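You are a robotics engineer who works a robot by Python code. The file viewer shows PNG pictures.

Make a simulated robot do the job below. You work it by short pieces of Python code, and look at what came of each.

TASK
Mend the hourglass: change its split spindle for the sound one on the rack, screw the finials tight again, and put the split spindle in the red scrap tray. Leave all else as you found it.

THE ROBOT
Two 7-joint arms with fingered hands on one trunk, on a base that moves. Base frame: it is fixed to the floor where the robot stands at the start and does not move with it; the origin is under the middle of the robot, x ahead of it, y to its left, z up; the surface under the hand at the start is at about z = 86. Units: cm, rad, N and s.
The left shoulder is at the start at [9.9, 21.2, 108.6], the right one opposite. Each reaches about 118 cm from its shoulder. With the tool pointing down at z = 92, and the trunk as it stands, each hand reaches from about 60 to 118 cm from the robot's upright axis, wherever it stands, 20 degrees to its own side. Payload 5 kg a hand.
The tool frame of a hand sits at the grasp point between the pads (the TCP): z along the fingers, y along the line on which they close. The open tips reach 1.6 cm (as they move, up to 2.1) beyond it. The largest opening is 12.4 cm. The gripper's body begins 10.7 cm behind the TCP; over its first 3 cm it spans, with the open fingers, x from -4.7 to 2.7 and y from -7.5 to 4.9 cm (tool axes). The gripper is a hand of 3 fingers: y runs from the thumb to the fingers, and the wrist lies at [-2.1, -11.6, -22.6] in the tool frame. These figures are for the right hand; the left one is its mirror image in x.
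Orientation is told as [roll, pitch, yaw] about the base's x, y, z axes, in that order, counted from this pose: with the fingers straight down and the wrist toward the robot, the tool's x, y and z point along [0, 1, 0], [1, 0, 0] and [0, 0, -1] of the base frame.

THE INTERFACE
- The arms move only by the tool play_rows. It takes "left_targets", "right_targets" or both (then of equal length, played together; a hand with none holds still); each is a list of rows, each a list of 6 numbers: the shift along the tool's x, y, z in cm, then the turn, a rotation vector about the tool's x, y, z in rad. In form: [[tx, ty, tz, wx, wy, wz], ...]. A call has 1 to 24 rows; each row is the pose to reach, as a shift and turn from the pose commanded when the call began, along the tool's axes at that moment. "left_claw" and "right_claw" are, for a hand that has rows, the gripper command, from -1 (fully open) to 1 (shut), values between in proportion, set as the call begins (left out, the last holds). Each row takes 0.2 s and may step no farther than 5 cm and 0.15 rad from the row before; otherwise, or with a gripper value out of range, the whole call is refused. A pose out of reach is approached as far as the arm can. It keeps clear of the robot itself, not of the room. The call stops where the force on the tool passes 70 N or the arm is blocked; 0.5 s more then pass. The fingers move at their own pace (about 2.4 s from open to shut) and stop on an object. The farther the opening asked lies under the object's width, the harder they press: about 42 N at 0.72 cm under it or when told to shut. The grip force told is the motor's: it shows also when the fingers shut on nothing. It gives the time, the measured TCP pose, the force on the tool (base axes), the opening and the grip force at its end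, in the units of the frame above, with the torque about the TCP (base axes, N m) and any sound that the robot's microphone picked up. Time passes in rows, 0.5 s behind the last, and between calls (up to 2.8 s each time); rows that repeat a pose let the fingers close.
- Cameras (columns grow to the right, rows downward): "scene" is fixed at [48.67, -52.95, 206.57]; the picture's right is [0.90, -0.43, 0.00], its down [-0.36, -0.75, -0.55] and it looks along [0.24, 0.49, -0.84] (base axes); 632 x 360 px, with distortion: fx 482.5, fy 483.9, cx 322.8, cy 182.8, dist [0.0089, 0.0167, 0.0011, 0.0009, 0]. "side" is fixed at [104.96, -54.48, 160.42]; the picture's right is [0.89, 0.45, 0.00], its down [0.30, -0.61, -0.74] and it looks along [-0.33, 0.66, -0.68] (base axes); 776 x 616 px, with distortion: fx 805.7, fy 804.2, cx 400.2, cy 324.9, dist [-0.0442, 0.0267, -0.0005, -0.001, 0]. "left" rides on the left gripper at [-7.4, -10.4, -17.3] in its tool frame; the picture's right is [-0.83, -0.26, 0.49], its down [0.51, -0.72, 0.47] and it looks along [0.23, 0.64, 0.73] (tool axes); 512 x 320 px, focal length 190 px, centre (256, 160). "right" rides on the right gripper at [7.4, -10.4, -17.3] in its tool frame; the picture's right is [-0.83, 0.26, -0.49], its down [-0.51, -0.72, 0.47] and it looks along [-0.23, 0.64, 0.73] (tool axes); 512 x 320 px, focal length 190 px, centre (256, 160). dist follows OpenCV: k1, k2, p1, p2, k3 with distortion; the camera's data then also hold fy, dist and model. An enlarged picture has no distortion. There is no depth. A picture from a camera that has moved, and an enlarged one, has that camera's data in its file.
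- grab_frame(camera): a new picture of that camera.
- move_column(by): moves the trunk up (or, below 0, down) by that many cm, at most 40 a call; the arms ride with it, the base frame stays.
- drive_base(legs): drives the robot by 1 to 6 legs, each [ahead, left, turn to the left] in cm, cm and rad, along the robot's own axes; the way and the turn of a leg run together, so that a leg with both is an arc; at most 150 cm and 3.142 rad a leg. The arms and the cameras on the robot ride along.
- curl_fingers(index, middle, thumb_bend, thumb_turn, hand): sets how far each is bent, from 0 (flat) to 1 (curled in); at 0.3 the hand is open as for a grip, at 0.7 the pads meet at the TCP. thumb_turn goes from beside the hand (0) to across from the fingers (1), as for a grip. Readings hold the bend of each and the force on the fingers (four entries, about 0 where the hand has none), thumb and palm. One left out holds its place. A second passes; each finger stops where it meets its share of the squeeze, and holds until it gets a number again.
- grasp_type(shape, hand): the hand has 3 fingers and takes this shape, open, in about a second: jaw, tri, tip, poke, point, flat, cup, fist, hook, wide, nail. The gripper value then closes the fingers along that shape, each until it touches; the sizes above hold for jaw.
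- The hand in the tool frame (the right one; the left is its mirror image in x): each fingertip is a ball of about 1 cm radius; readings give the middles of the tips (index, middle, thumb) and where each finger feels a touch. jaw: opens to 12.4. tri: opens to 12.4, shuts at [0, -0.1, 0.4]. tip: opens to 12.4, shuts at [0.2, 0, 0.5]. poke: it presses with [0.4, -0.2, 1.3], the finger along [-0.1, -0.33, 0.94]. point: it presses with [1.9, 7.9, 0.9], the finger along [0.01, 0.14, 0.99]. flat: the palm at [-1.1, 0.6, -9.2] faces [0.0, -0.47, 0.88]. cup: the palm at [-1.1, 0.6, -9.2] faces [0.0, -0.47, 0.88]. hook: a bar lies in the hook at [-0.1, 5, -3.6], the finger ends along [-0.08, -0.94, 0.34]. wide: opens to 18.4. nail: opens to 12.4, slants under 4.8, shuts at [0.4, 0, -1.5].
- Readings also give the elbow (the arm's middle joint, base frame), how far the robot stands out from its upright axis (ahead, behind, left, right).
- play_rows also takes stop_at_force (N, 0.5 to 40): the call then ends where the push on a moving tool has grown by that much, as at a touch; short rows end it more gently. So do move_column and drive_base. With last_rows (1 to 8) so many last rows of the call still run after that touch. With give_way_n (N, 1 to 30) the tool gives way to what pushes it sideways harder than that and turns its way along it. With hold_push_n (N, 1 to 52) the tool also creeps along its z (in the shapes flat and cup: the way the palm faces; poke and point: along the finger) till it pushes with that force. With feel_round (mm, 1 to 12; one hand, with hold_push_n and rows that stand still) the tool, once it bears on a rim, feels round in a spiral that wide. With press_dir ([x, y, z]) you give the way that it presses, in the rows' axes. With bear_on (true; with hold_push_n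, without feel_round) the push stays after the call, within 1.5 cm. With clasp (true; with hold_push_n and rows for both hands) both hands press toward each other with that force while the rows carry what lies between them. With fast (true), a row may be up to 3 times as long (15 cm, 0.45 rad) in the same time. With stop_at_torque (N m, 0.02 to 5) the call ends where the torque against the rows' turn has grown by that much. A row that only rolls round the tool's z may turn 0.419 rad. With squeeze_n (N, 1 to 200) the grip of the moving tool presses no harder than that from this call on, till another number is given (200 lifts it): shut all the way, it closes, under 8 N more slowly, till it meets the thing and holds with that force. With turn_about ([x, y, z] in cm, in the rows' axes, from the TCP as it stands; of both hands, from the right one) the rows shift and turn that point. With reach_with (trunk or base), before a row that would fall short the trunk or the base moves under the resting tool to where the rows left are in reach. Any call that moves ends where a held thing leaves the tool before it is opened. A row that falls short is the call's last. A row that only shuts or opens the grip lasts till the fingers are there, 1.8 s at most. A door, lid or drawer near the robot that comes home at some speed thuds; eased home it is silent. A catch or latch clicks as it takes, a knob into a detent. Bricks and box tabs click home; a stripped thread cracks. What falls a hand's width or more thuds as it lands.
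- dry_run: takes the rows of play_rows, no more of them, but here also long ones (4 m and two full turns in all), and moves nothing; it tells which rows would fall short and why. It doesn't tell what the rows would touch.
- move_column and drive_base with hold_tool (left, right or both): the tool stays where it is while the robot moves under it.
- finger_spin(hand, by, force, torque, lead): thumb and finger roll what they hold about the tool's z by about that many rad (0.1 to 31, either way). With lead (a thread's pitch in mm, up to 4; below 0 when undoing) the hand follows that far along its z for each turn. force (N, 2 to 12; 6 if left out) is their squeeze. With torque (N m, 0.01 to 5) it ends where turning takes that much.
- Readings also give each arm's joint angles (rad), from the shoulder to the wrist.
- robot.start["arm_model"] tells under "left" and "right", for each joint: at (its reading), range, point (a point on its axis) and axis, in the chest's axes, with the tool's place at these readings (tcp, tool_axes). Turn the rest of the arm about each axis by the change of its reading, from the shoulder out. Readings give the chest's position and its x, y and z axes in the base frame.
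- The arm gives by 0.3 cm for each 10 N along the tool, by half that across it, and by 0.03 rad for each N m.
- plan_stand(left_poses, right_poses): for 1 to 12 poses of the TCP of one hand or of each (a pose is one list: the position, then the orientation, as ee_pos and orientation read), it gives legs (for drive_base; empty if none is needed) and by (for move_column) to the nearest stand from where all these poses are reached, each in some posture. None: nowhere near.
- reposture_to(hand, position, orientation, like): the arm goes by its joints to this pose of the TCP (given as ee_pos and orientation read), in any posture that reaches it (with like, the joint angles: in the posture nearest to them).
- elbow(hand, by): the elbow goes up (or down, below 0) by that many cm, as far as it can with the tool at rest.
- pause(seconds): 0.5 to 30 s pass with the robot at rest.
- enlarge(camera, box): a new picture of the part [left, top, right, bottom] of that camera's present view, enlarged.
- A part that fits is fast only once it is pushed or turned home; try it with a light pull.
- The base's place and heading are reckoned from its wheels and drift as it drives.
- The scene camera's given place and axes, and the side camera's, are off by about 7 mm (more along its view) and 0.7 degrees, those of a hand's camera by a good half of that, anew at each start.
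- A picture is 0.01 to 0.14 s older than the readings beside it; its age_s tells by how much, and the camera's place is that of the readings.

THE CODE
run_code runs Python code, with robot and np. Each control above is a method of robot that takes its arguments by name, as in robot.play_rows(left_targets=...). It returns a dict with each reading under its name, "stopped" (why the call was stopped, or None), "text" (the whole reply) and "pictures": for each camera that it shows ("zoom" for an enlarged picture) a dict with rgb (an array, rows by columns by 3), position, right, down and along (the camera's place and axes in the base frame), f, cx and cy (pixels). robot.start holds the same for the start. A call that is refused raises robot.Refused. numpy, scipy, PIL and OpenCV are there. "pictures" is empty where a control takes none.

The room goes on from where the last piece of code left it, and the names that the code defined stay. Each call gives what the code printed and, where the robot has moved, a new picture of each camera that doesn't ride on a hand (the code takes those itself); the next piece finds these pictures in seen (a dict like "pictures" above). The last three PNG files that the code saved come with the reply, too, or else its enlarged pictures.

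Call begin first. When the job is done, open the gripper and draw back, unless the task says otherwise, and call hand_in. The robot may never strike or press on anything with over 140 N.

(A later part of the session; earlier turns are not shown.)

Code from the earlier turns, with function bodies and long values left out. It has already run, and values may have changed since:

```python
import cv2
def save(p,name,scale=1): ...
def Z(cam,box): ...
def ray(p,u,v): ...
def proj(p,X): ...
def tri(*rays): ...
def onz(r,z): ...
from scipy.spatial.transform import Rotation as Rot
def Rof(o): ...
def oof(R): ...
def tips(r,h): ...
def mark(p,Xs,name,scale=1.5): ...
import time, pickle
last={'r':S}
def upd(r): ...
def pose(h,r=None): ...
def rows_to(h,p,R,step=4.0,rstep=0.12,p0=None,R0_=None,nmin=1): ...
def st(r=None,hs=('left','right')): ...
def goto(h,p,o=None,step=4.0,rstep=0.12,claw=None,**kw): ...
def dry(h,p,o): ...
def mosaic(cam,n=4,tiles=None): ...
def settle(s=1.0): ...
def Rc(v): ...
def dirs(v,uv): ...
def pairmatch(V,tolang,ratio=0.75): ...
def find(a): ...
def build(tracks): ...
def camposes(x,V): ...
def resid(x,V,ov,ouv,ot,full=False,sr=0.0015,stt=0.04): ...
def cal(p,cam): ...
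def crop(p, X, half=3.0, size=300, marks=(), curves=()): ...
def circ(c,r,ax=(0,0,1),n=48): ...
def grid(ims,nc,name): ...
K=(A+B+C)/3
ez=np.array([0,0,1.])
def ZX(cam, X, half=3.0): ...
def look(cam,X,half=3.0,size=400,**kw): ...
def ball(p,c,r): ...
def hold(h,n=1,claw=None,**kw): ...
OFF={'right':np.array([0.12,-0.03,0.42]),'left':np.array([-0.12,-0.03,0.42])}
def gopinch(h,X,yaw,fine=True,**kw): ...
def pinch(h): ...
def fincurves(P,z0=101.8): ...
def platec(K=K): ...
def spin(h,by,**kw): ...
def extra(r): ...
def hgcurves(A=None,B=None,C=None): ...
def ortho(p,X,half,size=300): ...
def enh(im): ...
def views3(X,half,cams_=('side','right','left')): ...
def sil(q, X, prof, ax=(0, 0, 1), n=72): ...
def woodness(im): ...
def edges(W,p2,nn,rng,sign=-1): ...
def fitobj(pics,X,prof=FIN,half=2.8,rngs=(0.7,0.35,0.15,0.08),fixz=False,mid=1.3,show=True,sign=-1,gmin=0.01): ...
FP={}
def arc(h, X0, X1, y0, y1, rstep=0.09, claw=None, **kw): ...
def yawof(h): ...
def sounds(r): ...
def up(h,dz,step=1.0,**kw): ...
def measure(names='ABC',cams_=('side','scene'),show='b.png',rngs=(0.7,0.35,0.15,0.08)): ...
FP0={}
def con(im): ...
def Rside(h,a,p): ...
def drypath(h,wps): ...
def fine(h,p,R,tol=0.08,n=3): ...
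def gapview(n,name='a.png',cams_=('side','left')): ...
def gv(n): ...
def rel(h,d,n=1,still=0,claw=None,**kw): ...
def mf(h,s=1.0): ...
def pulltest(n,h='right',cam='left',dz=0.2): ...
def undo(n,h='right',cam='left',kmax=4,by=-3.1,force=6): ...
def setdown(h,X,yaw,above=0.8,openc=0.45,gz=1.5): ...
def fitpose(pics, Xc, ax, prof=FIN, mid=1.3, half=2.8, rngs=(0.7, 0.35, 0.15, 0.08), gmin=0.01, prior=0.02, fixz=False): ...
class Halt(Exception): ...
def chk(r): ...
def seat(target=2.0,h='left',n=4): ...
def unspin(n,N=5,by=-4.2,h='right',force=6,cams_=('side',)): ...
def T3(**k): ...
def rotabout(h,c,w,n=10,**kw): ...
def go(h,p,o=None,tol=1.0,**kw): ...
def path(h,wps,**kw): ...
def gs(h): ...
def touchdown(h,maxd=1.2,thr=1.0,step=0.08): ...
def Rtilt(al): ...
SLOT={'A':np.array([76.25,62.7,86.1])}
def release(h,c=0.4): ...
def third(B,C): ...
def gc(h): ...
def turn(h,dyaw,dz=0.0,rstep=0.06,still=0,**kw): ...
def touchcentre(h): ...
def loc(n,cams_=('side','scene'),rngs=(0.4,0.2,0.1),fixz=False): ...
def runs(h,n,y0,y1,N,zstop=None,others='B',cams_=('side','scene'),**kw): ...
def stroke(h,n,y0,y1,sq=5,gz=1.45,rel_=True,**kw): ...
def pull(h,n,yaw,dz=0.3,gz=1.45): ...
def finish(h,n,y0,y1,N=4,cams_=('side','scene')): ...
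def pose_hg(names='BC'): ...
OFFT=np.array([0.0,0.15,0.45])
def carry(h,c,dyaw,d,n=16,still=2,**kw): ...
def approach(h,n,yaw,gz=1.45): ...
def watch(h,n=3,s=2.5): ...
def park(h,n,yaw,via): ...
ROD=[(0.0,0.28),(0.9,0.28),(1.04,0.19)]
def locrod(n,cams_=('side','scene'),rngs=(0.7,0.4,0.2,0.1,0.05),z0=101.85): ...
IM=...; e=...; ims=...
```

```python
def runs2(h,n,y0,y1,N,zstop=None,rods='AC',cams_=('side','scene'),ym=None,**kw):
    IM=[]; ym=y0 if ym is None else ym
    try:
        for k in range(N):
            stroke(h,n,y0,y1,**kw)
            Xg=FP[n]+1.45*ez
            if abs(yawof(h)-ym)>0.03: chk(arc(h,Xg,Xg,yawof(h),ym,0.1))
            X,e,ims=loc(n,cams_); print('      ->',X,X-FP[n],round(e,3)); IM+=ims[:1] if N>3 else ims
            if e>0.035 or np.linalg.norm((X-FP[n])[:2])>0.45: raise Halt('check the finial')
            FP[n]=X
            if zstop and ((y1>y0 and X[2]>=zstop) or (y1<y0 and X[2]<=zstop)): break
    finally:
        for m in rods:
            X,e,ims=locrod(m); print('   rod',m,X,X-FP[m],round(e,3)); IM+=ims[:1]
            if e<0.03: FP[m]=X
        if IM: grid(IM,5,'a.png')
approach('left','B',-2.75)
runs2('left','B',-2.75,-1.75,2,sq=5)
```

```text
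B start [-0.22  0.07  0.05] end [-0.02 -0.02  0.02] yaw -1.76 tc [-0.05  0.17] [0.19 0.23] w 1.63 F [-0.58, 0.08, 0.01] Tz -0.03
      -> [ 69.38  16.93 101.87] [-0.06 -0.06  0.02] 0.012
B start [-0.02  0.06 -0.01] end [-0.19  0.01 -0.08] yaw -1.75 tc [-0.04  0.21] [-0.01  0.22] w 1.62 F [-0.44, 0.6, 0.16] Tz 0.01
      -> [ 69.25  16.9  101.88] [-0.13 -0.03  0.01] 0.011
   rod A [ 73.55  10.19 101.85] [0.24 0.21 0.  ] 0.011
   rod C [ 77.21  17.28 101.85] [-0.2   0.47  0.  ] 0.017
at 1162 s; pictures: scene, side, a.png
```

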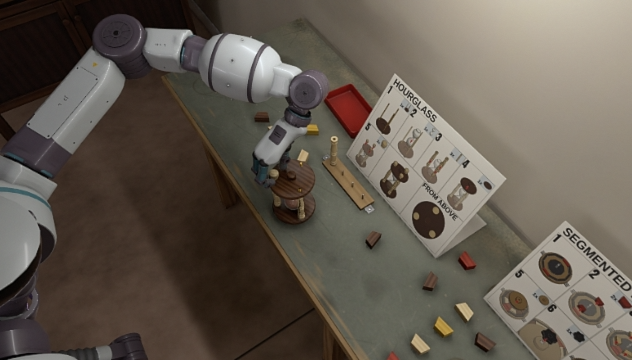

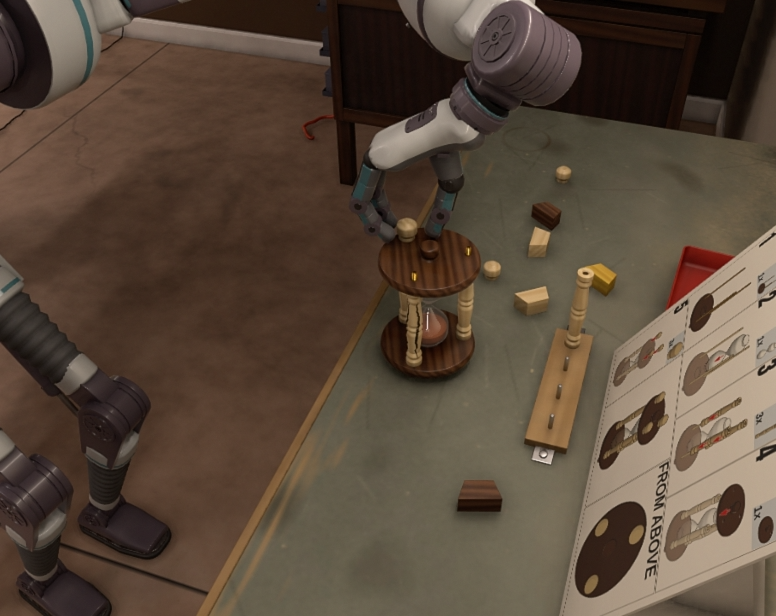

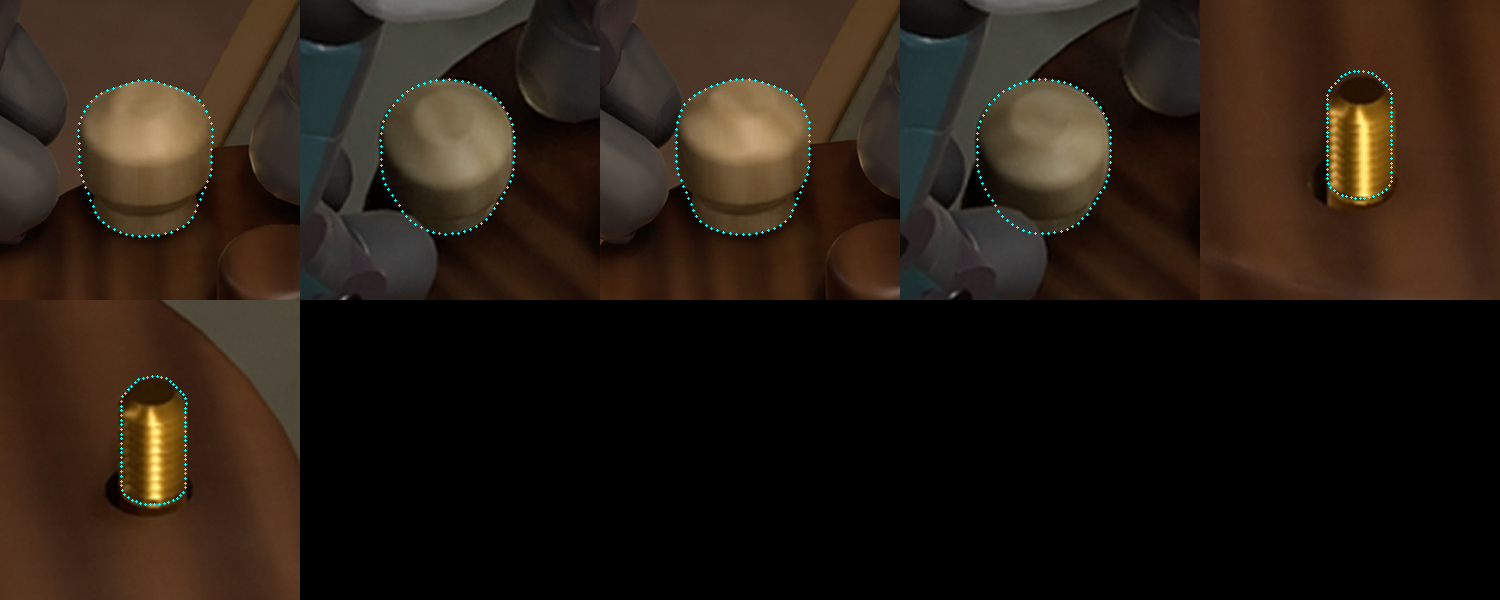

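```python
t=time.time(); runs2('left','B',-2.75,-1.65,7,sq=4); print(time.time()-t)
```

```text
B start [ 0.06 -0.1  -0.01] end [0.19 0.   0.19] yaw -1.65 tc [-0.08  0.21] [-0.18  0.15] w 1.25 F [-1.2, 1.5, 1.43] Tz -0.02
      -> [ 69.19  16.96 101.89] [-0.06  0.07  0.01] 0.011
B start [-0.23  0.27 -0.28] end [-0.17  0.05 -0.19] yaw -1.65 tc [-0.04  0.14] [-0.1   0.16] w 1.88 F [-0.25, -0.07, -1.22] Tz -0.01
      -> [ 69.09  17.05 101.91] [-0.1   0.08  0.02] 0.012
B start [-0.07  0.03  0.1 ] end [-0.15 -0.05  0.15] yaw -1.66 tc [-0.02  0.12] [0.06 0.09] w 1.95 F [0.25, 0.04, -0.18] Tz -0.01
      -> [ 69.04  17.01 101.91] [-0.06 -0.04  0.01] 0.011
B start [-0.02  0.04 -0.01] end [0.06 0.09 0.01] yaw -1.65 tc [-0.05  0.24] [-0.31  0.12] w 2.02 F [-0.42, 0.75, 0.23] Tz -0.02
      -> [ 68.93  17.09 101.91] [-0.11  0.08 -0.  ] 0.012
B start [0.01 0.23 0.01] end [-0.06  0.13  0.07] yaw -1.65 tc [-0.06  0.17] [-0.13  0.06] w 1.96 F [1.23, -0.13, 0.25] Tz -0.02
      -> [ 68.75  17.26 101.92] [-0.18  0.18  0.02] 0.011
B start [-0.02 -0.01  0.02] end [ 0.01 -0.13 -0.04] yaw -1.65 tc [-0.22  0.06] [-0.24 -0.04] w 1.75 F [0.64, 0.31, 0.42] Tz -0.06
      -> [ 68.64  17.37 101.94] [-0.11  0.11  0.01] 0.012
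B start [0.01 0.   0.04] end [ 0.02  0.02 -0.02] yaw -1.65 tc [-0.1  0.2] [-0.04  0.2 ] w 1.83 F [-0.61, 0.32, 0.18] Tz -0.06
      -> [ 68.53  17.41 101.95] [-0.1   0.04  0.02] 0.012
   rod A [ 73.67  11.31 101.85] [0.12 1.12 0.  ] 0.017
   rod C [ 76.36  18.81 101.85] [-0.85  1.53  0.  ] 0.019
238.52654504776
at 1253 s; pictures: scene, side, a.png
```

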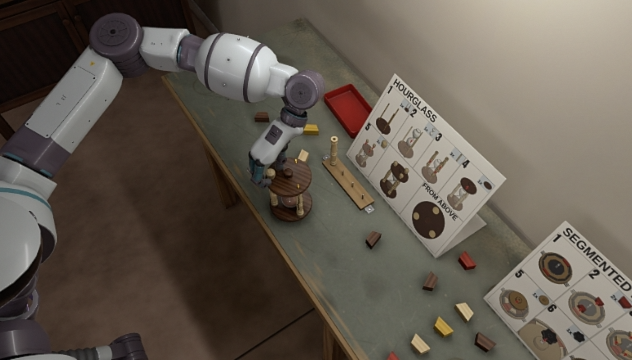

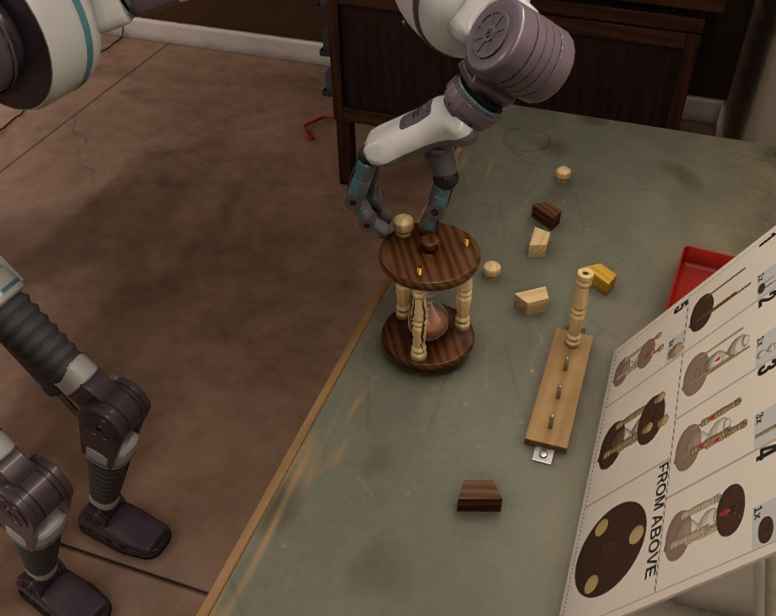

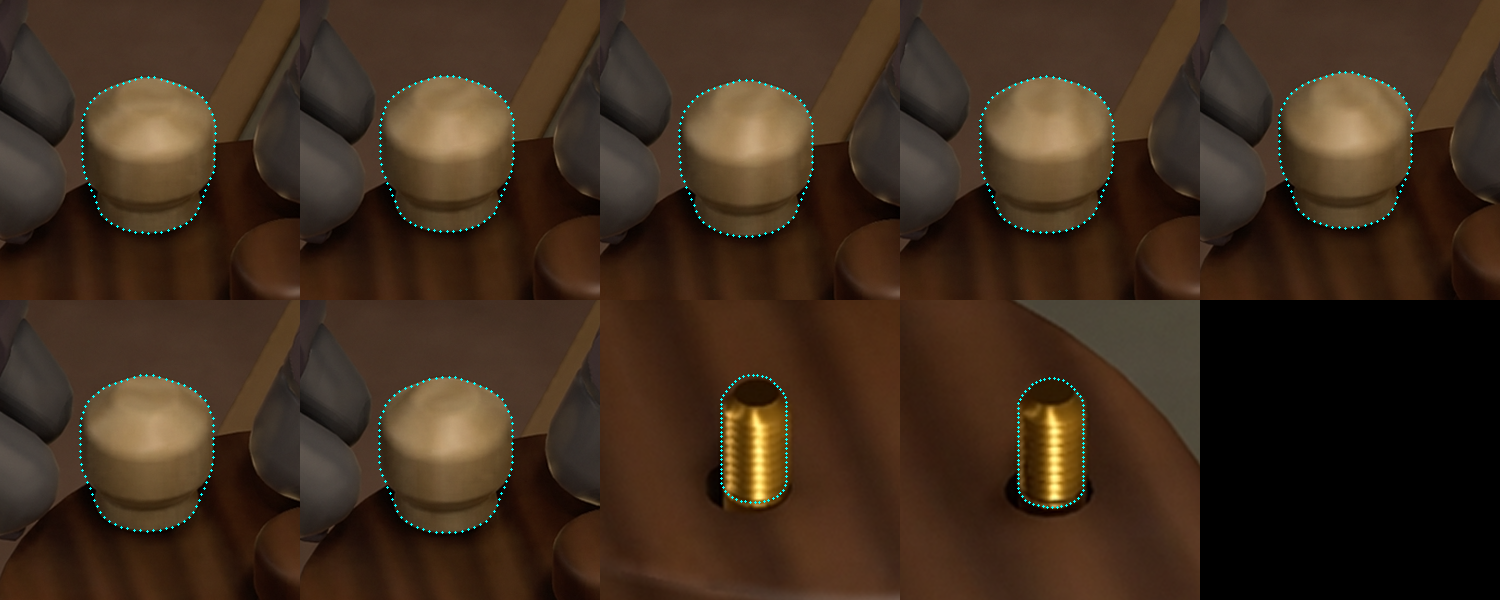

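```python
BIAS=np.array([0.1,-0.07,0])
t=time.time(); runs2('left','B',-2.75,-1.55,6,sq=5); print(time.time()-t)
```

```text
B start [ 0.04 -0.05  0.04] end [0.02 0.08 0.01] yaw -1.55 tc [-0.18  0.09] [-0.16  0.01] w 1.81 F [-0.48, 0.18, -0.17] Tz -0.05
      -> [ 68.44  17.44 101.98] [-0.1   0.03  0.02] 0.012
B start [-0.02  0.1   0.01] end [-0.22  0.04  0.02] yaw -1.54 tc [-0.1   0.15] [-0.19  0.14] w 1.81 F [-0.4, 0.08, 0.05] Tz -0.01
      -> [ 68.29  17.32 101.98] [-0.14 -0.11 -0.  ] 0.012
B start [-0.    0.03 -0.1 ] end [0.14 0.12 0.03] yaw -1.56 tc [-0.2   0.15] [-0.12  0.05] w 1.76 F [-0.88, 0.08, 0.01] Tz 0.0
      -> [ 68.19  17.29 101.99] [-0.1  -0.03  0.02] 0.012
B start [0.13 0.05 0.18] end [0.12 0.04 0.1 ] yaw -1.55 tc [-0.21  0.23] [-0.39  0.22] w 1.64 F [-0.59, 0.11, 0.03] Tz -0.03
      -> [ 68.01  17.19 102.03] [-0.18 -0.1   0.03] 0.015
B start [ 0.02  0.03 -0.01] end [-0.06 -0.13 -0.05] yaw -1.56 tc [-0.17  0.17] [-0.25  0.11] w 1.7 F [-0.4, 0.29, -0.18] Tz 0.01
      -> [ 67.78  17.08 102.03] [-0.22 -0.12  0.01] 0.011
B start [-0.02  0.13  0.05] end [-0.07  0.12  0.23] yaw -1.55 tc [0.01 0.13] [-0.1   0.14] w 1.58 F [-0.19, 0.39, -1.25] Tz 0.0
      -> [ 67.68  17.14 102.05] [-0.1   0.06  0.01] 0.013
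   rod A [ 73.22  11.41 101.85] [-0.45  0.1   0.  ] 0.021
   rod C [ 75.39  19.04 101.85] [-0.97  0.24  0.  ] 0.022
192.787855386734
at 1333 s; pictures: scene, side, a.png
```

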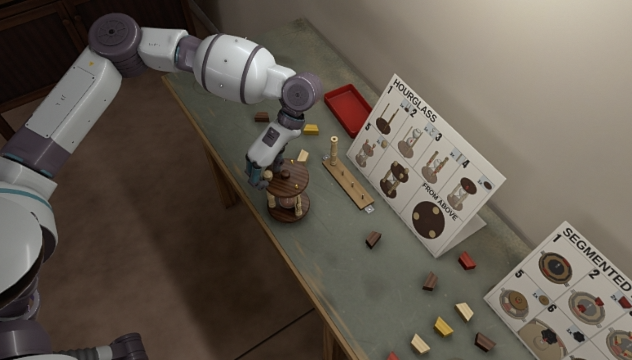

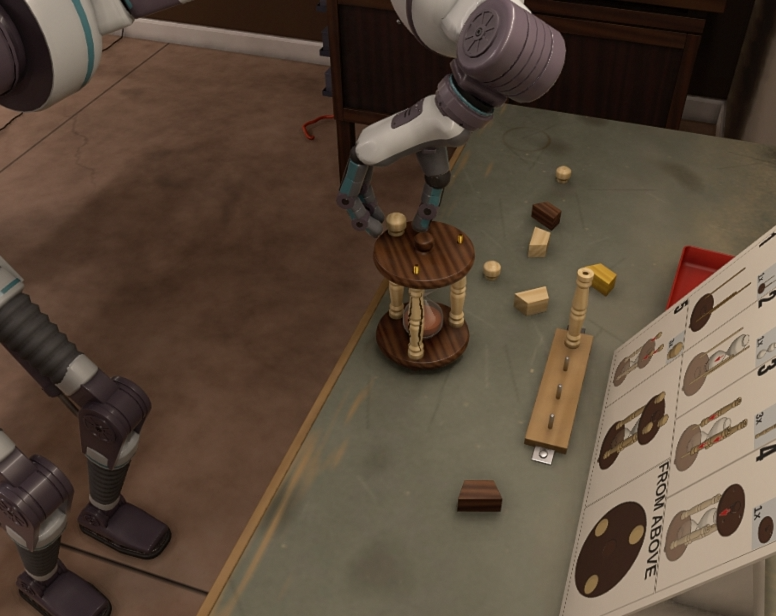

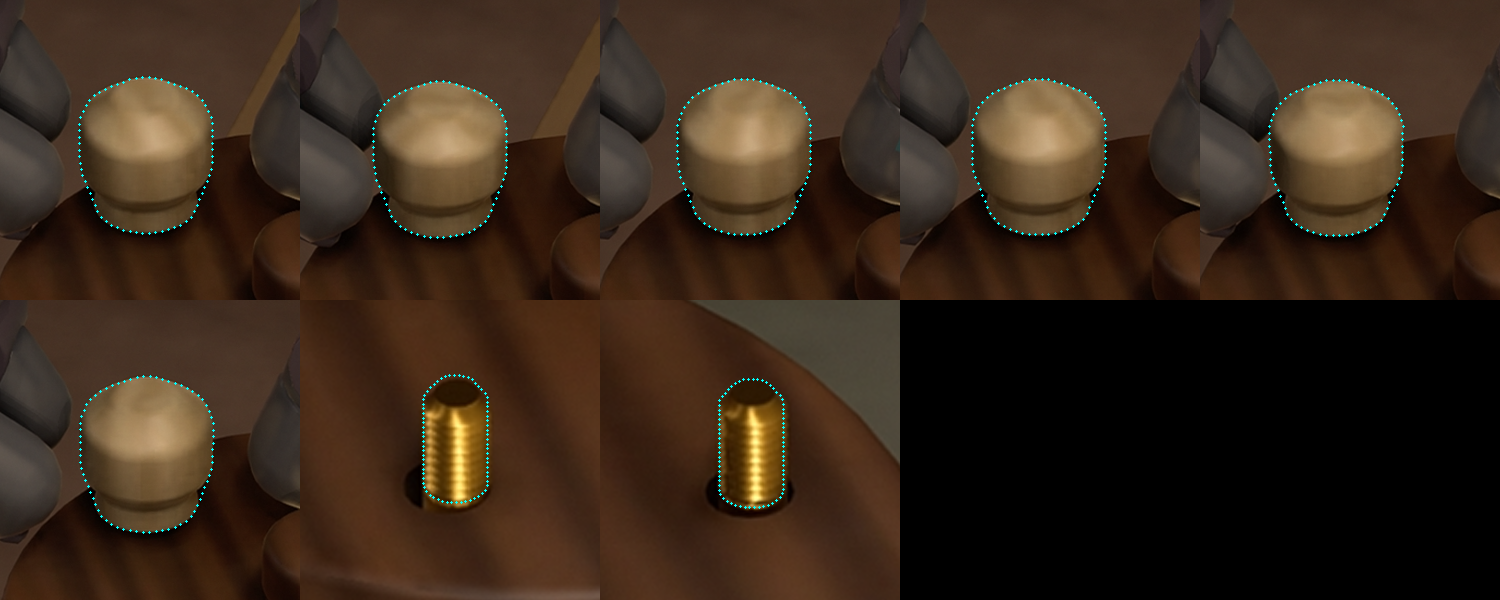

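```python
BIAS=np.zeros(3)
def Kang():
    Kn=sum(FP.values())/3*[1,1,0]
    a=np.mean([np.angle(complex(*(FP[n]-Kn)[:2])/complex(*(FP0[n]-K)[:2])) for n in 'ABC'])
    print('K',Kn,'moved',(Kn-K)[:2],'turned %.1f'%np.degrees(a)); return Kn,a
def rimgrip(h,Kn,yaw,sq=6,z=101.2):
    OFF[h]=np.array([0.28 if h=='left' else -0.28,-0.1,0.05])
    P=Kn*[1,1,0]+z*ez
    chk(gopinch(h,P+13*ez,yaw,step=3,fine=False))
    upd(robot.grasp_type(shape='wide',hand=h)); hold(h,6,-0.55)
    chk(gopinch(h,P+4*ez,yaw,step=1.5)); chk(gopinch(h,P,yaw,step=0.6,stop_at_force=2.5)); print(mf(h))
    chk(hold(h,10,0.2,squeeze_n=sq)); print(mf(h),last['r'].get(h+'_touch')); gs(h)
def rimrelease(h):
    for c_ in (-0.25,-0.35,-0.45,-0.58): hold(h,3,c_)
    rel(h,[0,0,10],12,1)
def totri(h):
    OFF[h]=OFFT.copy(); upd(robot.grasp_type(shape='tri',hand=h)); hold(h,8,0.45)
up('left',9,step=1.5); go('left',[71,18,113],[0,0,-1.3]); Kn,a=Kang()
rimgrip('left',Kn,0.2)
grid([look(c_,Kn+98*ez,10,600) for c_ in ('side','scene')],2,'a.png')
```

```text
K [72.1  15.86  0.  ] moved [-1.93  1.4 ] turned 19.6
[ 0.16 -0.1  -0.17]
[ 0.56 -0.1   2.35] [[-0.69, 5.75, 0.18], [1.57, 5.69, 0.53], [0.09, -6.23, -0.35]]
  grip 11.49 [[-0.84, 6.41, 0.42], [1.57, 6.53, 0.37], [0.07, -7.31, 0.14]] [4.7, 3.7, 0.0, 0.0, 8.9, 0.0]
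at 1360 s; pictures: scene, side, a.png
```

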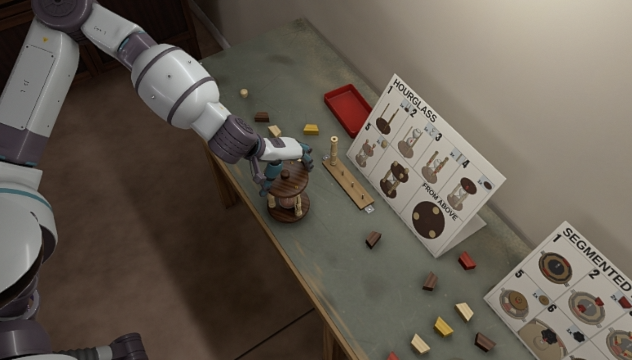

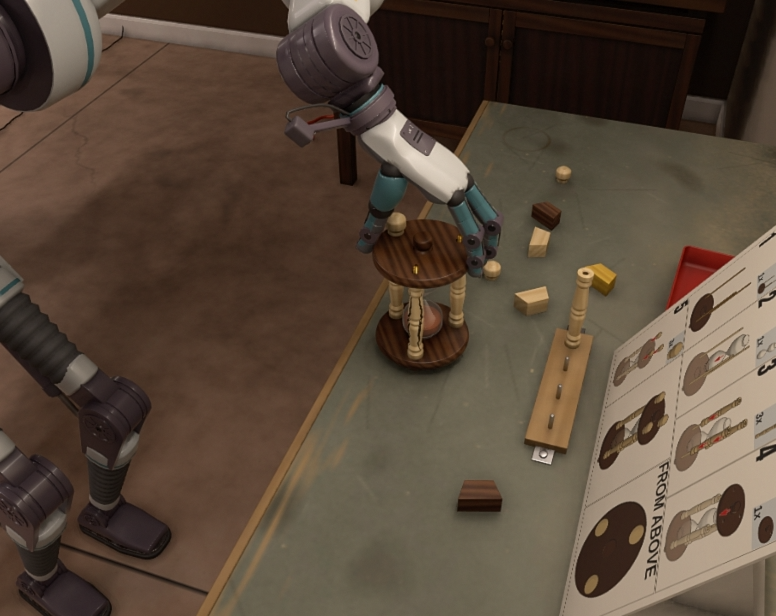

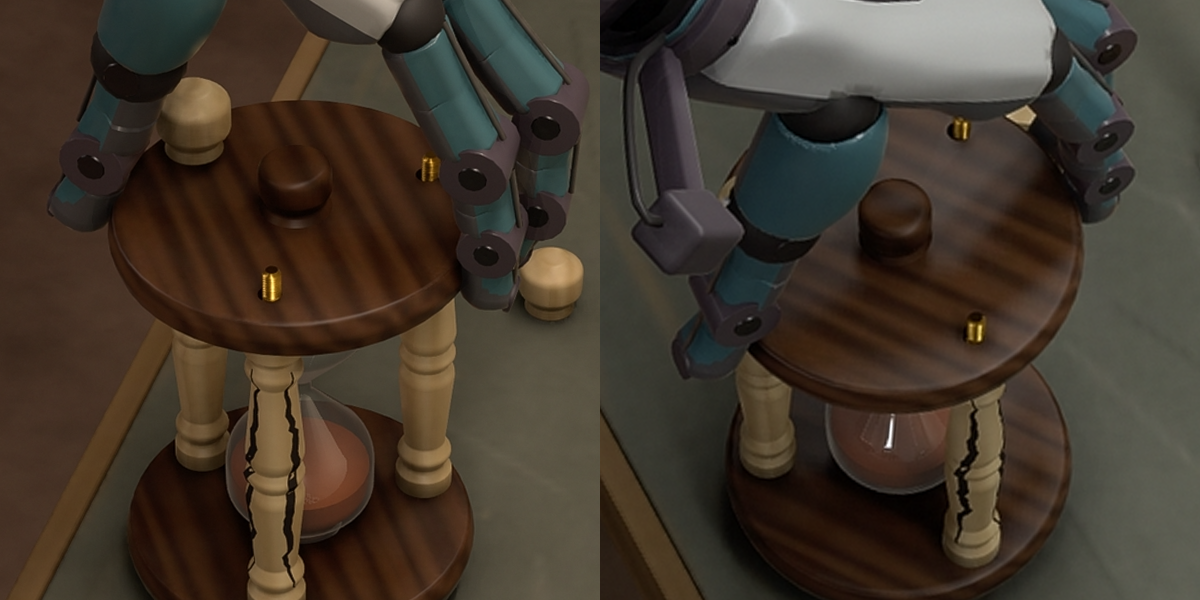

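```python
c=Kn+101.27*ez; d=np.array([3.6,-0.6,0])
for k in range(3):
    r=chk(carry('left',c+d*k/3,np.radians(-27/3),d/3,n=12)); print(r['left_mean force'],r['left_ft_torque'],r.get('left_touch'))
i0=[look(c_,Kn+d+95*ez,12,600) for c_ in ('side','scene')]
carry('left',c+d,0.01,-d*0.05,n=2); print(mf('left'))
rimrelease('left'); go('left',[74,28,114],[0,0,-1.0],step=3); settle(); totri('left')
Kg=Kn+d*0.9
for n in 'ABC': FP[n]=Kg+Rot.from_rotvec(ez*np.radians(-25)).apply(FP[n]-Kn)
def survey(fin='',rods='ABC',name='b.png'):
    IM=[]
    for n in fin:
        X,e,ims=loc(n,rngs=(0.9,0.6,0.3,0.15,0.1)); print(n,X,round(e,3)); FP[n]=X; IM+=ims
    for n in rods:
        X,e,ims=locrod(n); print('rod',n,X,round(e,3)); FP[n]=X; IM+=ims
    grid(IM,6,name); print([round(np.linalg.norm((FP[a]-FP[b])[:2]),2) for a,b in ('AB','BC','CA')]); return Kang()
Kn,a=survey('B','AC'); grid(i0,2,'a.png')
```

```text
[-2.0, 0.88, 2.61] [0.02, 0.14, -0.03] [[-0.57, 5.68, 0.21], [1.49, 5.68, 0.45], [0.03, -6.31, -0.35]]
[-1.88, 1.53, 5.38] [0.07, 0.23, 0.0] [[-0.62, 5.71, 0.2], [1.48, 5.66, 0.45], [0.13, -6.29, -0.37]]
[-3.68, 0.78, 4.88] [0.15, 0.26, 0.03] [[-0.59, 5.55, 0.12], [1.49, 5.66, 0.43], [-0.01, -6.31, -0.49]]
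[-1.41  1.98  3.43]
B [ 71.75  18.91 102.05] 0.013
rod A [ 74.16  11.26 101.85] 0.019
rod C [ 79.54  17.13 101.85] 0.012
[np.float64(8.03), np.float64(7.99), np.float64(7.97)]
K [75.15 15.77  0.  ] moved [1.13 1.3 ] turned -7.0
at 1386 s; pictures: scene, side, b.png, a.png
```

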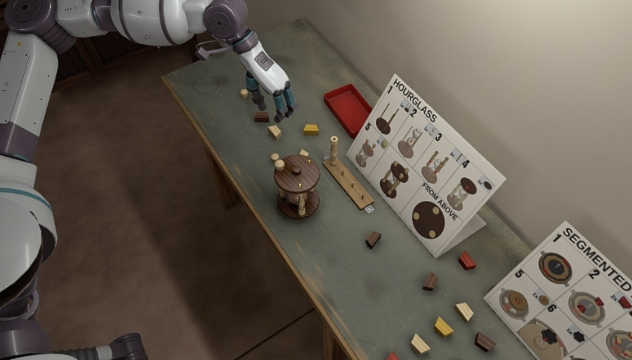

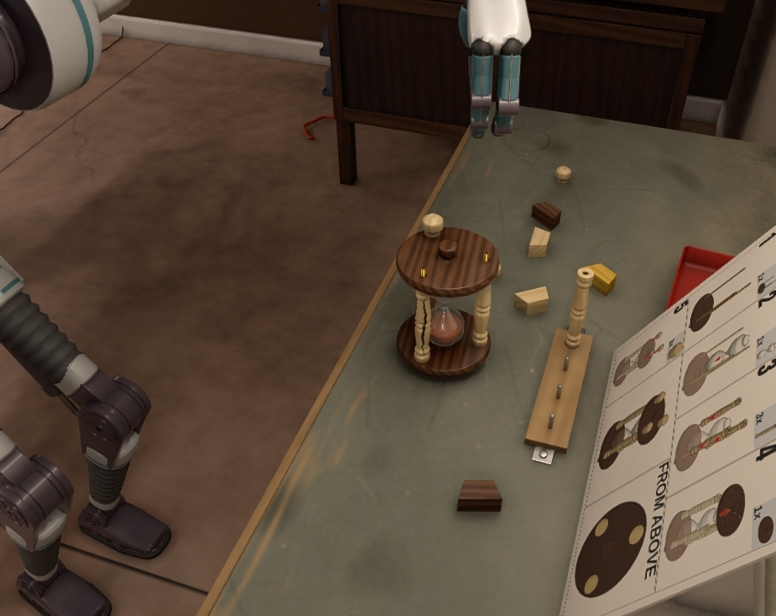

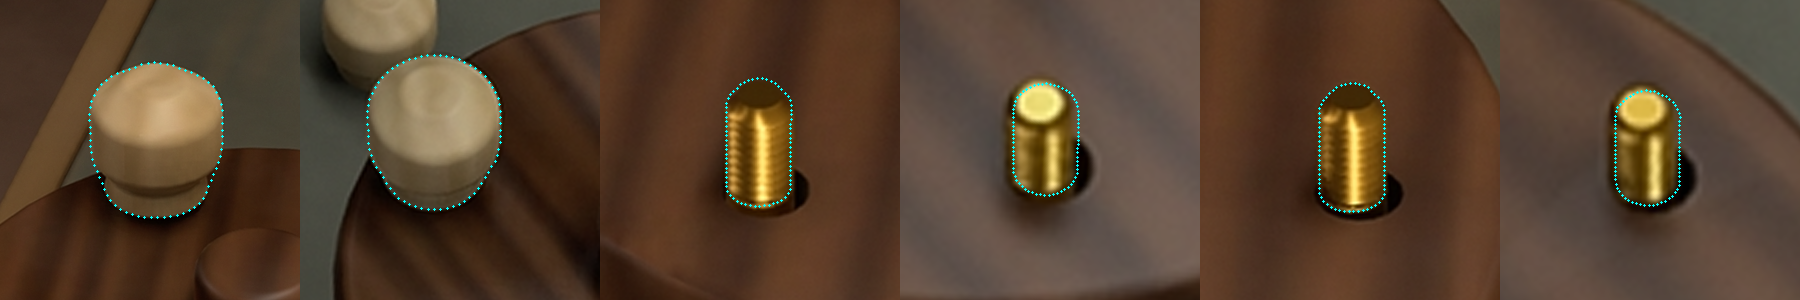

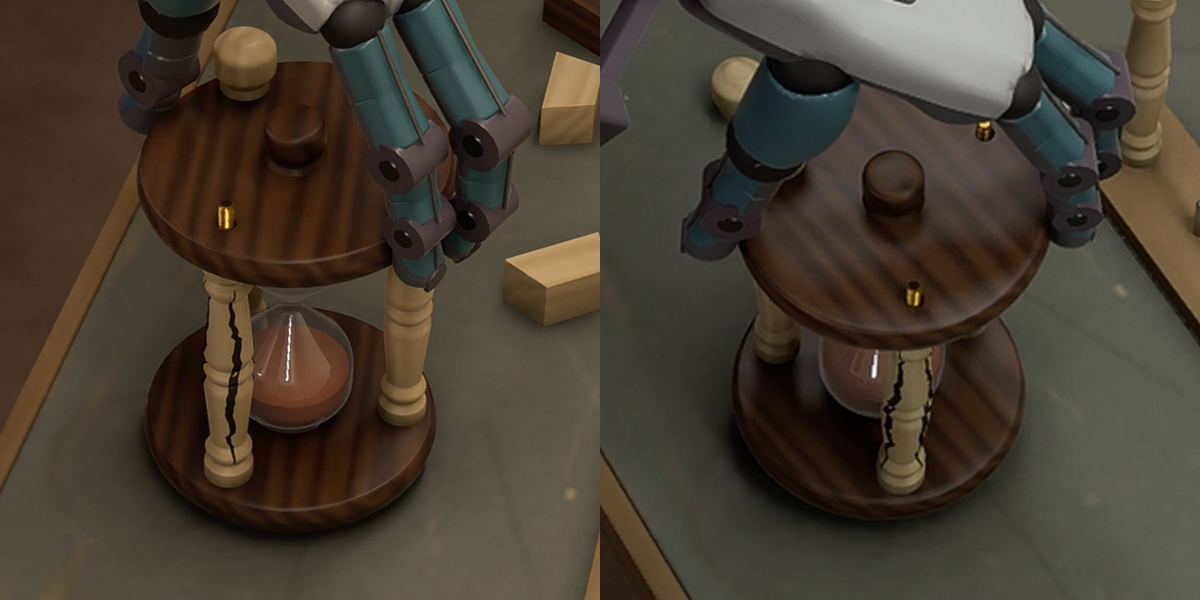

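```python
def knobdir(n):
    Kn=sum(FP.values())/3; return np.arctan2(*(Kn-FP[n])[1::-1])
approach('left','B',-2.75)
t=time.time()
for rep in range(2):
    y1=knobdir('B')-np.radians(62); print(y1)
    runs2('left','B',-2.8,y1,5,sq=5,zstop=102.21)
print(time.time()-t); Kang()
```

```text
-1.8281899691630161
B start [-0.  -0.   0.1] end [-0.01 -0.08 -0.11] yaw -1.83 tc [-0.08  0.07] [-0.09  0.07] w 1.82 F [-0.28, 0.74, 0.37] Tz -0.02
      -> [ 71.74  18.98 102.08] [-0.01  0.07  0.03] 0.012
B start [0.14 0.12 0.1 ] end [-0.02  0.15  0.1 ] yaw -1.83 tc [0.15 0.23] [0.12 0.27] w 1.69 F [-1.37, 0.41, 1.36] Tz -0.02
      -> [ 71.81  19.17 102.09] [0.06 0.18 0.01] 0.012
B start [-0.13 -0.09  0.06] end [-0.07 -0.16  0.07] yaw -1.83 tc [-0.02  0.03] [0.05 0.04] w 1.68 F [-0.82, 0.48, 0.25] Tz -0.02
      -> [ 71.8   19.24 102.12] [-0.    0.07  0.02] 0.013
B start [ 0.15 -0.15 -0.18] end [ 0.04  0.1  -0.37] yaw -1.83 tc [-0.22  0.14] [-0.22  0.04] w 1.26 F [-0.36, 0.03, 0.0] Tz 0.0
      -> [ 71.55  19.45 102.12] [-0.25  0.2  -0.  ] 0.014
B start [ 0.12 -0.03 -0.07] end [-0.09 -0.12  0.03] yaw -1.82 tc [-0.15  0.1 ] [-0.11  0.09] w 1.68 F [-0.49, 1.22, 1.94] Tz -0.05
      -> [ 71.33  19.5  102.14] [-0.22  0.05  0.03] 0.014
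   rod A [ 73.85  11.92 101.85] [-0.32  0.66  0.  ] 0.028
   rod C [ 79.15  17.91 101.85] [-0.39  0.77  0.  ] 0.018
-1.8083496830444572
B start [ 0.   -0.07  0.04] end [-0.15 -0.22 -0.  ] yaw -1.81 tc [-0.07  0.16] [-0.19  0.13] w 1.43 F [-0.77, 0.58, 0.2] Tz -0.04
      -> [ 71.17  19.43 102.16] [-0.16 -0.07  0.02] 0.013
B start [-0.03  0.05 -0.05] end [ 0.02  0.02 -0.01] yaw -1.81 tc [-0.26  0.24] [-0.33  0.26] w 1.58 F [-0.94, 0.58, 0.73] Tz 0.0
      -> [ 70.79  19.39 102.17] [-0.39 -0.04  0.01] 0.013
B start [-0.05  0.02 -0.  ] end [-0.09 -0.03  0.13] yaw -1.80 tc [-0.   0.2] [0.03 0.24] w 1.6 F [-0.77, -0.09, 0.06] Tz -0.03
      -> [ 70.55  19.44 102.18] [-0.24  0.05  0.  ] 0.017
B start [-0.04 -0.02 -0.02] end [0.   0.06 0.13] yaw -1.81 tc [-0.1   0.28] [-0.09  0.24] w 1.56 F [0.34, -0.48, -2.27] Tz 0.01
      -> [ 70.07  19.64 102.2 ] [-0.48  0.2   0.02] 0.012
   rod A [ 73.34  12.35 101.85] [-0.5   0.43  0.  ] 0.017
   rod C [ 78.01  18.84 101.85] [-1.14  0.93  0.  ] 0.015
Traceback (most recent call last):
  File "code88", line 7, in <module>
    runs2('left','B',-2.8,y1,5,sq=5,zstop=102.21)
    ~~~~~^^^^^^^^^^^^^^^^^^^^^^^^^^^^^^^^^^^^^^^^
  File "code83", line 9, in runs2
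    if e>0.035 or np.linalg.norm((X-FP[n])[:2])>0.45: raise Halt('check the finial')
                                                      ^^^^^^^^^^^^^^^^^^^^^^^^^^^^^^
Halt: check the finial
at 1513 s; pictures: scene, side, a.png
```

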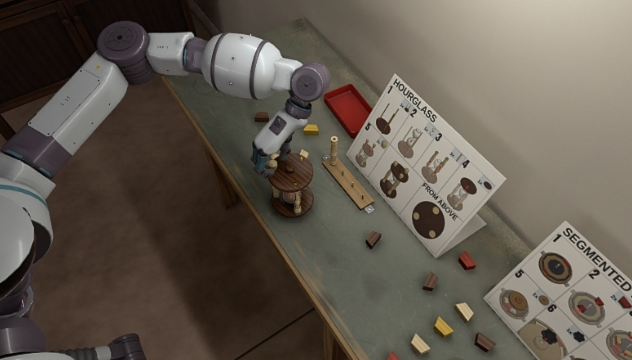

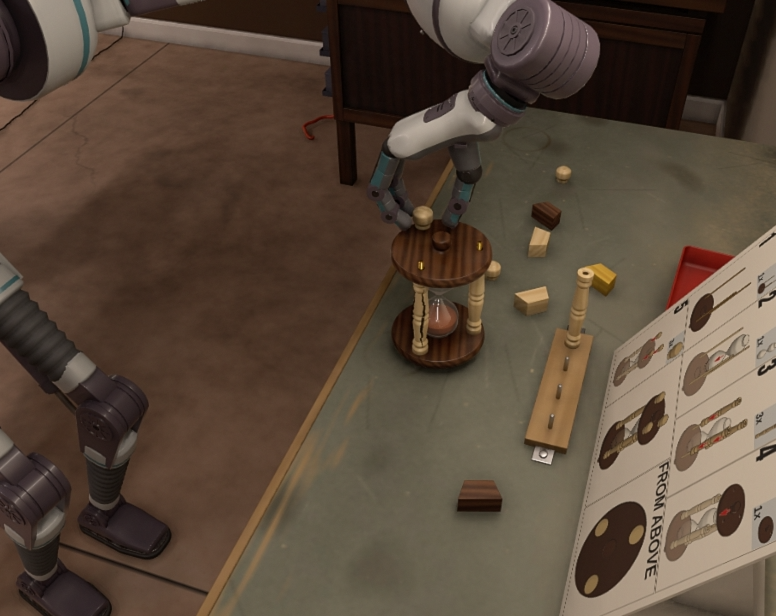

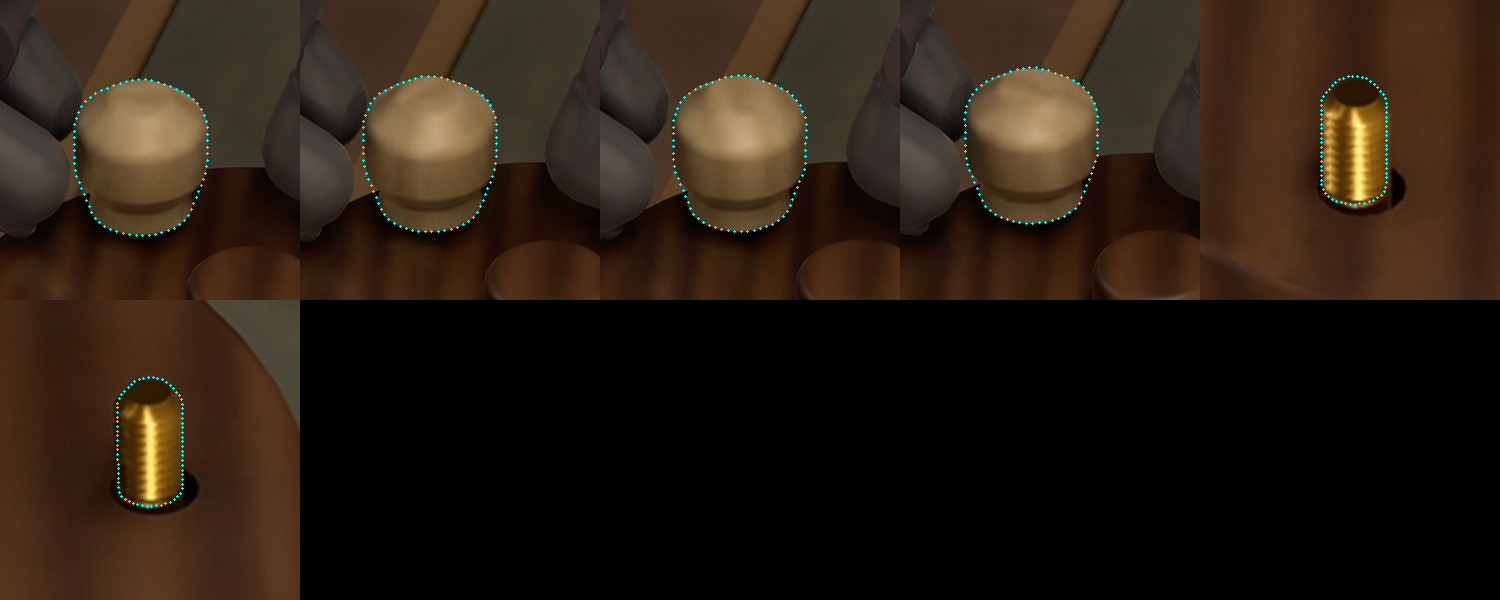

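```python
def finish2(h,n,y0,y1,N=4,cams_=('side','scene')):
    IM=[]
    for k in range(N):
        r=stroke(h,n,y0,y1,rel_=False); f0=mf(h,0.8)
        rel(h,[0,0,0.25],2,1); f1=mf(h,0.8); print('   pull',f1-f0)
        IM.append(look('side',FP[n]+0.6*ez,2.2,300)['im'])
        if f1[2]>-0.8: grid(IM,4,'a.png'); print('free?'); return True
        rel(h,[0,0,-0.23],2,1); hold(h,2,0.62); hold(h,2,0.45)
        Xg=FP[n]+1.45*ez; chk(arc(h,Xg,Xg,yawof(h),y0,0.1))
        X,e,ims=loc(n,cams_); print('      ->',X,X-FP[n],round(e,3))
        if e>0.035 or np.linalg.norm((X-FP[n])[:2])>0.6: grid(IM+ims,4,'a.png'); raise Halt('check')
        FP[n]=X
    grid(IM,4,'a.png'); return False
FP['B']=np.array([70.07,19.64,102.2]); Kang()
y1=knobdir('B')-np.radians(62); print(y1)
finish2('left','B',-2.7,y1,N=4)
```

```text
K [73.81 16.94  0.  ] moved [-0.22  2.48] turned -0.1
-1.7075037977597707
B start [-0.08  0.01 -0.02] end [ 0.03 -0.03 -0.  ] yaw -1.71 tc [0.05 0.08] [-0.03  0.03] w 1.6 F [-0.79, 0.26, -0.12] Tz -0.02
   pull [ 1.11 -0.82 -2.22]
      -> [ 69.99  19.69 102.21] [-0.08  0.05  0.01] 0.013
B start [ 0.04 -0.03  0.07] end [ 0.04 -0.08 -0.13] yaw -1.72 tc [-0.02  0.24] [-0.31  0.22] w 1.59 F [-0.83, 0.48, -0.09] Tz 0.0
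   pull [ 1.36 -1.02 -2.97]
      -> [ 69.8   19.62 102.22] [-0.19 -0.08  0.01] 0.013
B start [-0.04 -0.04 -0.14] end [-0.25  0.1  -0.12] yaw -1.71 tc [-0.05  0.2 ] [-0.13  0.23] w 1.71 F [0.0, -0.43, 0.07] Tz -0.01
   pull [ 0.49  0.18 -1.15]
      -> [ 69.45  19.74 102.24] [-0.35  0.13  0.01] 0.012
B start [-0.06 -0.08 -0.05] end [-0.1   0.07 -0.04] yaw -1.71 tc [-0.04  0.17] [-0.08  0.12] w 1.83 F [-0.63, -0.12, -0.58] Tz -0.03
   pull [ 1.22 -0.24 -2.79]
      -> [ 68.97  20.08 102.24] [-0.48  0.34  0.01] 0.014
at 1580 s; pictures: scene, side, a.png
```

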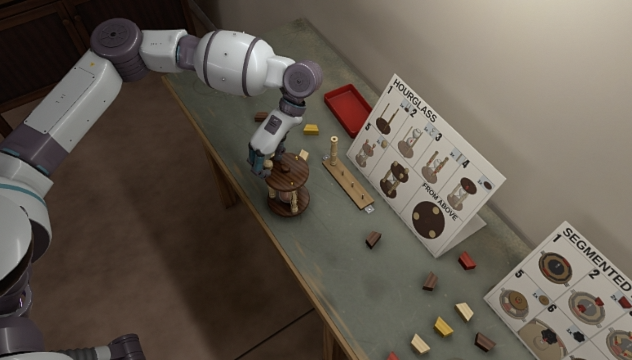

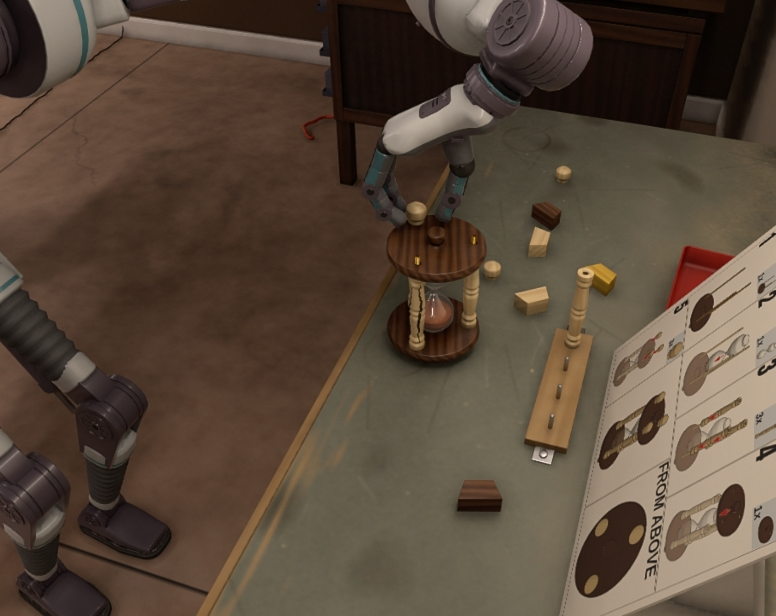

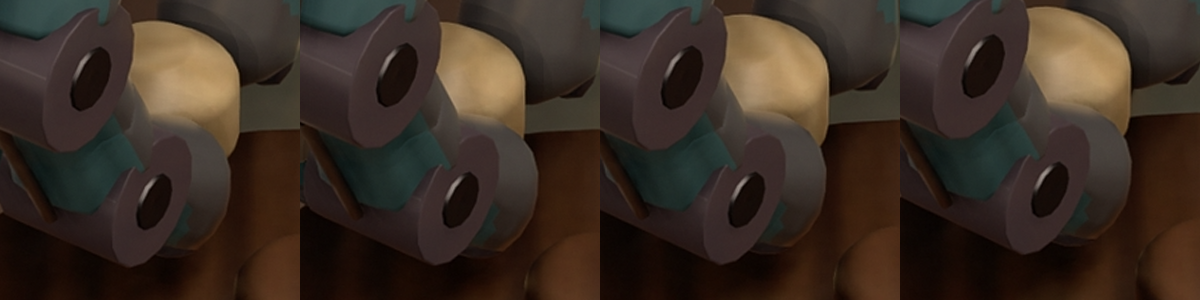

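```python
for n in 'AC':
    FP[n]=FP[n]+[-0.7,0.7,0]; X,e,ims=locrod(n); print(n,X,e); FP[n]=X
Kang(); y1=knobdir('B')-np.radians(62); print(y1)
finish2('left','B',-2.7,y1,N=3)
```

```text
A [ 72.6   12.94 101.85] 0.015651039244097366
C [ 76.93  19.65 101.85] 0.013633901675406977
K [72.83 17.56  0.  ] moved [-1.19  3.09] turned 2.6
-1.6609787185588314
B start [ 0.    0.06 -0.01] end [0.07 0.1  0.13] yaw -1.66 tc [0.03 0.09] [-0.02  0.07] w 1.83 F [-0.06, 0.3, -0.94] Tz -0.02
   pull [ 0.81 -0.25 -2.86]
      -> [ 68.86  20.4  102.26] [-0.12  0.32  0.02] 0.013
B start [-0.02  0.03  0.09] end [ 0.07 -0.22  0.06] yaw -1.65 tc [-0.13 -0.01] [-0.03 -0.01] w 1.81 F [-0.32, 0.71, 0.03] Tz -0.02
   pull [ 0.58 -0.19 -0.36]
free?
at 1606 s; pictures: scene, side, a.png
```

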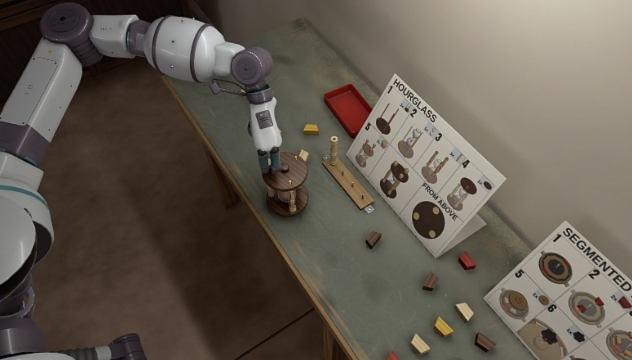

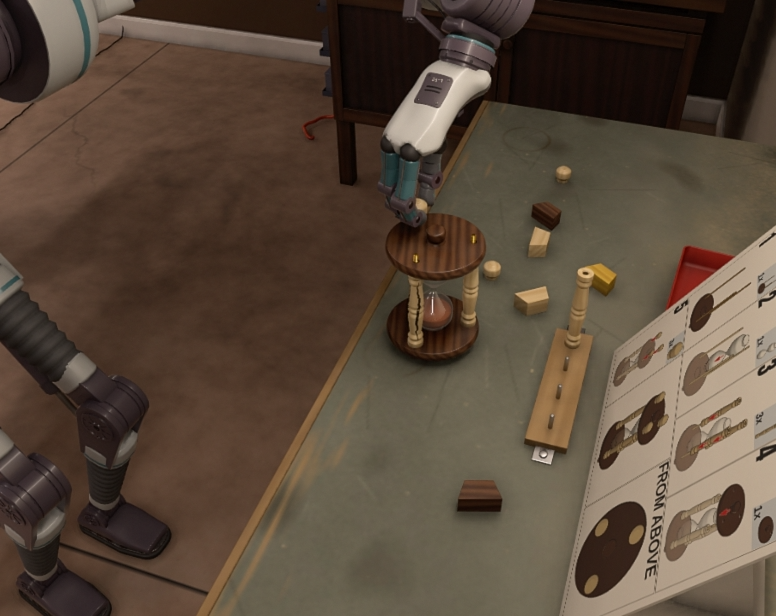

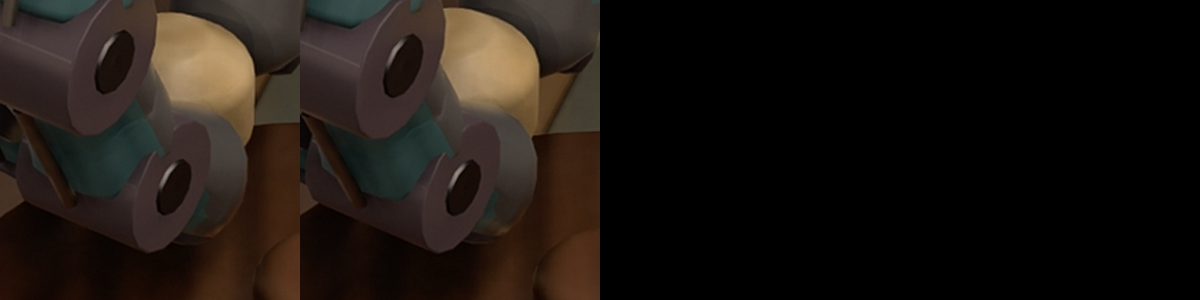

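```python
hold('left',3,1.0,squeeze_n=4); watch('left',2)
rel('left',[0,0,0.25],2,1); print(mf('left')); watch('left',1)
grid([look(c,FP['B']+1*ez,3,400) for c in ('side','scene','left')],3,'a.png')
```

```text
w 1.81 [[-1.35, 1.57, 0.53], [1.21, 1.63, 0.52], [-0.13, -2.15, 0.29]] [[-0.82, 0.95, 0.47], [0.72, 0.91, 0.54], [0.05, -1.3, 0.25]] [1.9, 0.7, 0.1, 0.0, 2.3, 0.0] [-0.07 -0.04]
  w 1.83 [[-1.35, 1.57, 0.53], [1.21, 1.63, 0.52], [0.03, -2.18, 0.32]] [[-0.66, 1.07, 0.52], [0.71, 0.87, 0.47], [0.2, -1.36, 0.28]] [1.5, 1.2, 0.0, 0.0, 2.3, 0.0] [-0.07 -0.08]
[-0.16  0.03 -0.22]
  w 1.73 [[-1.35, 1.57, 0.53], [1.21, 1.63, 0.52], [-0.06, -2.18, 0.4]] [[-0.77, 0.98, 0.55], [0.79, 0.88, 0.49], [0.07, -1.31, 0.48]] [1.6, 1.1, 0.0, 0.0, 2.2, 0.0] [-0.04 -0.04]
at 1615 s; pictures: scene, side, a.png
```

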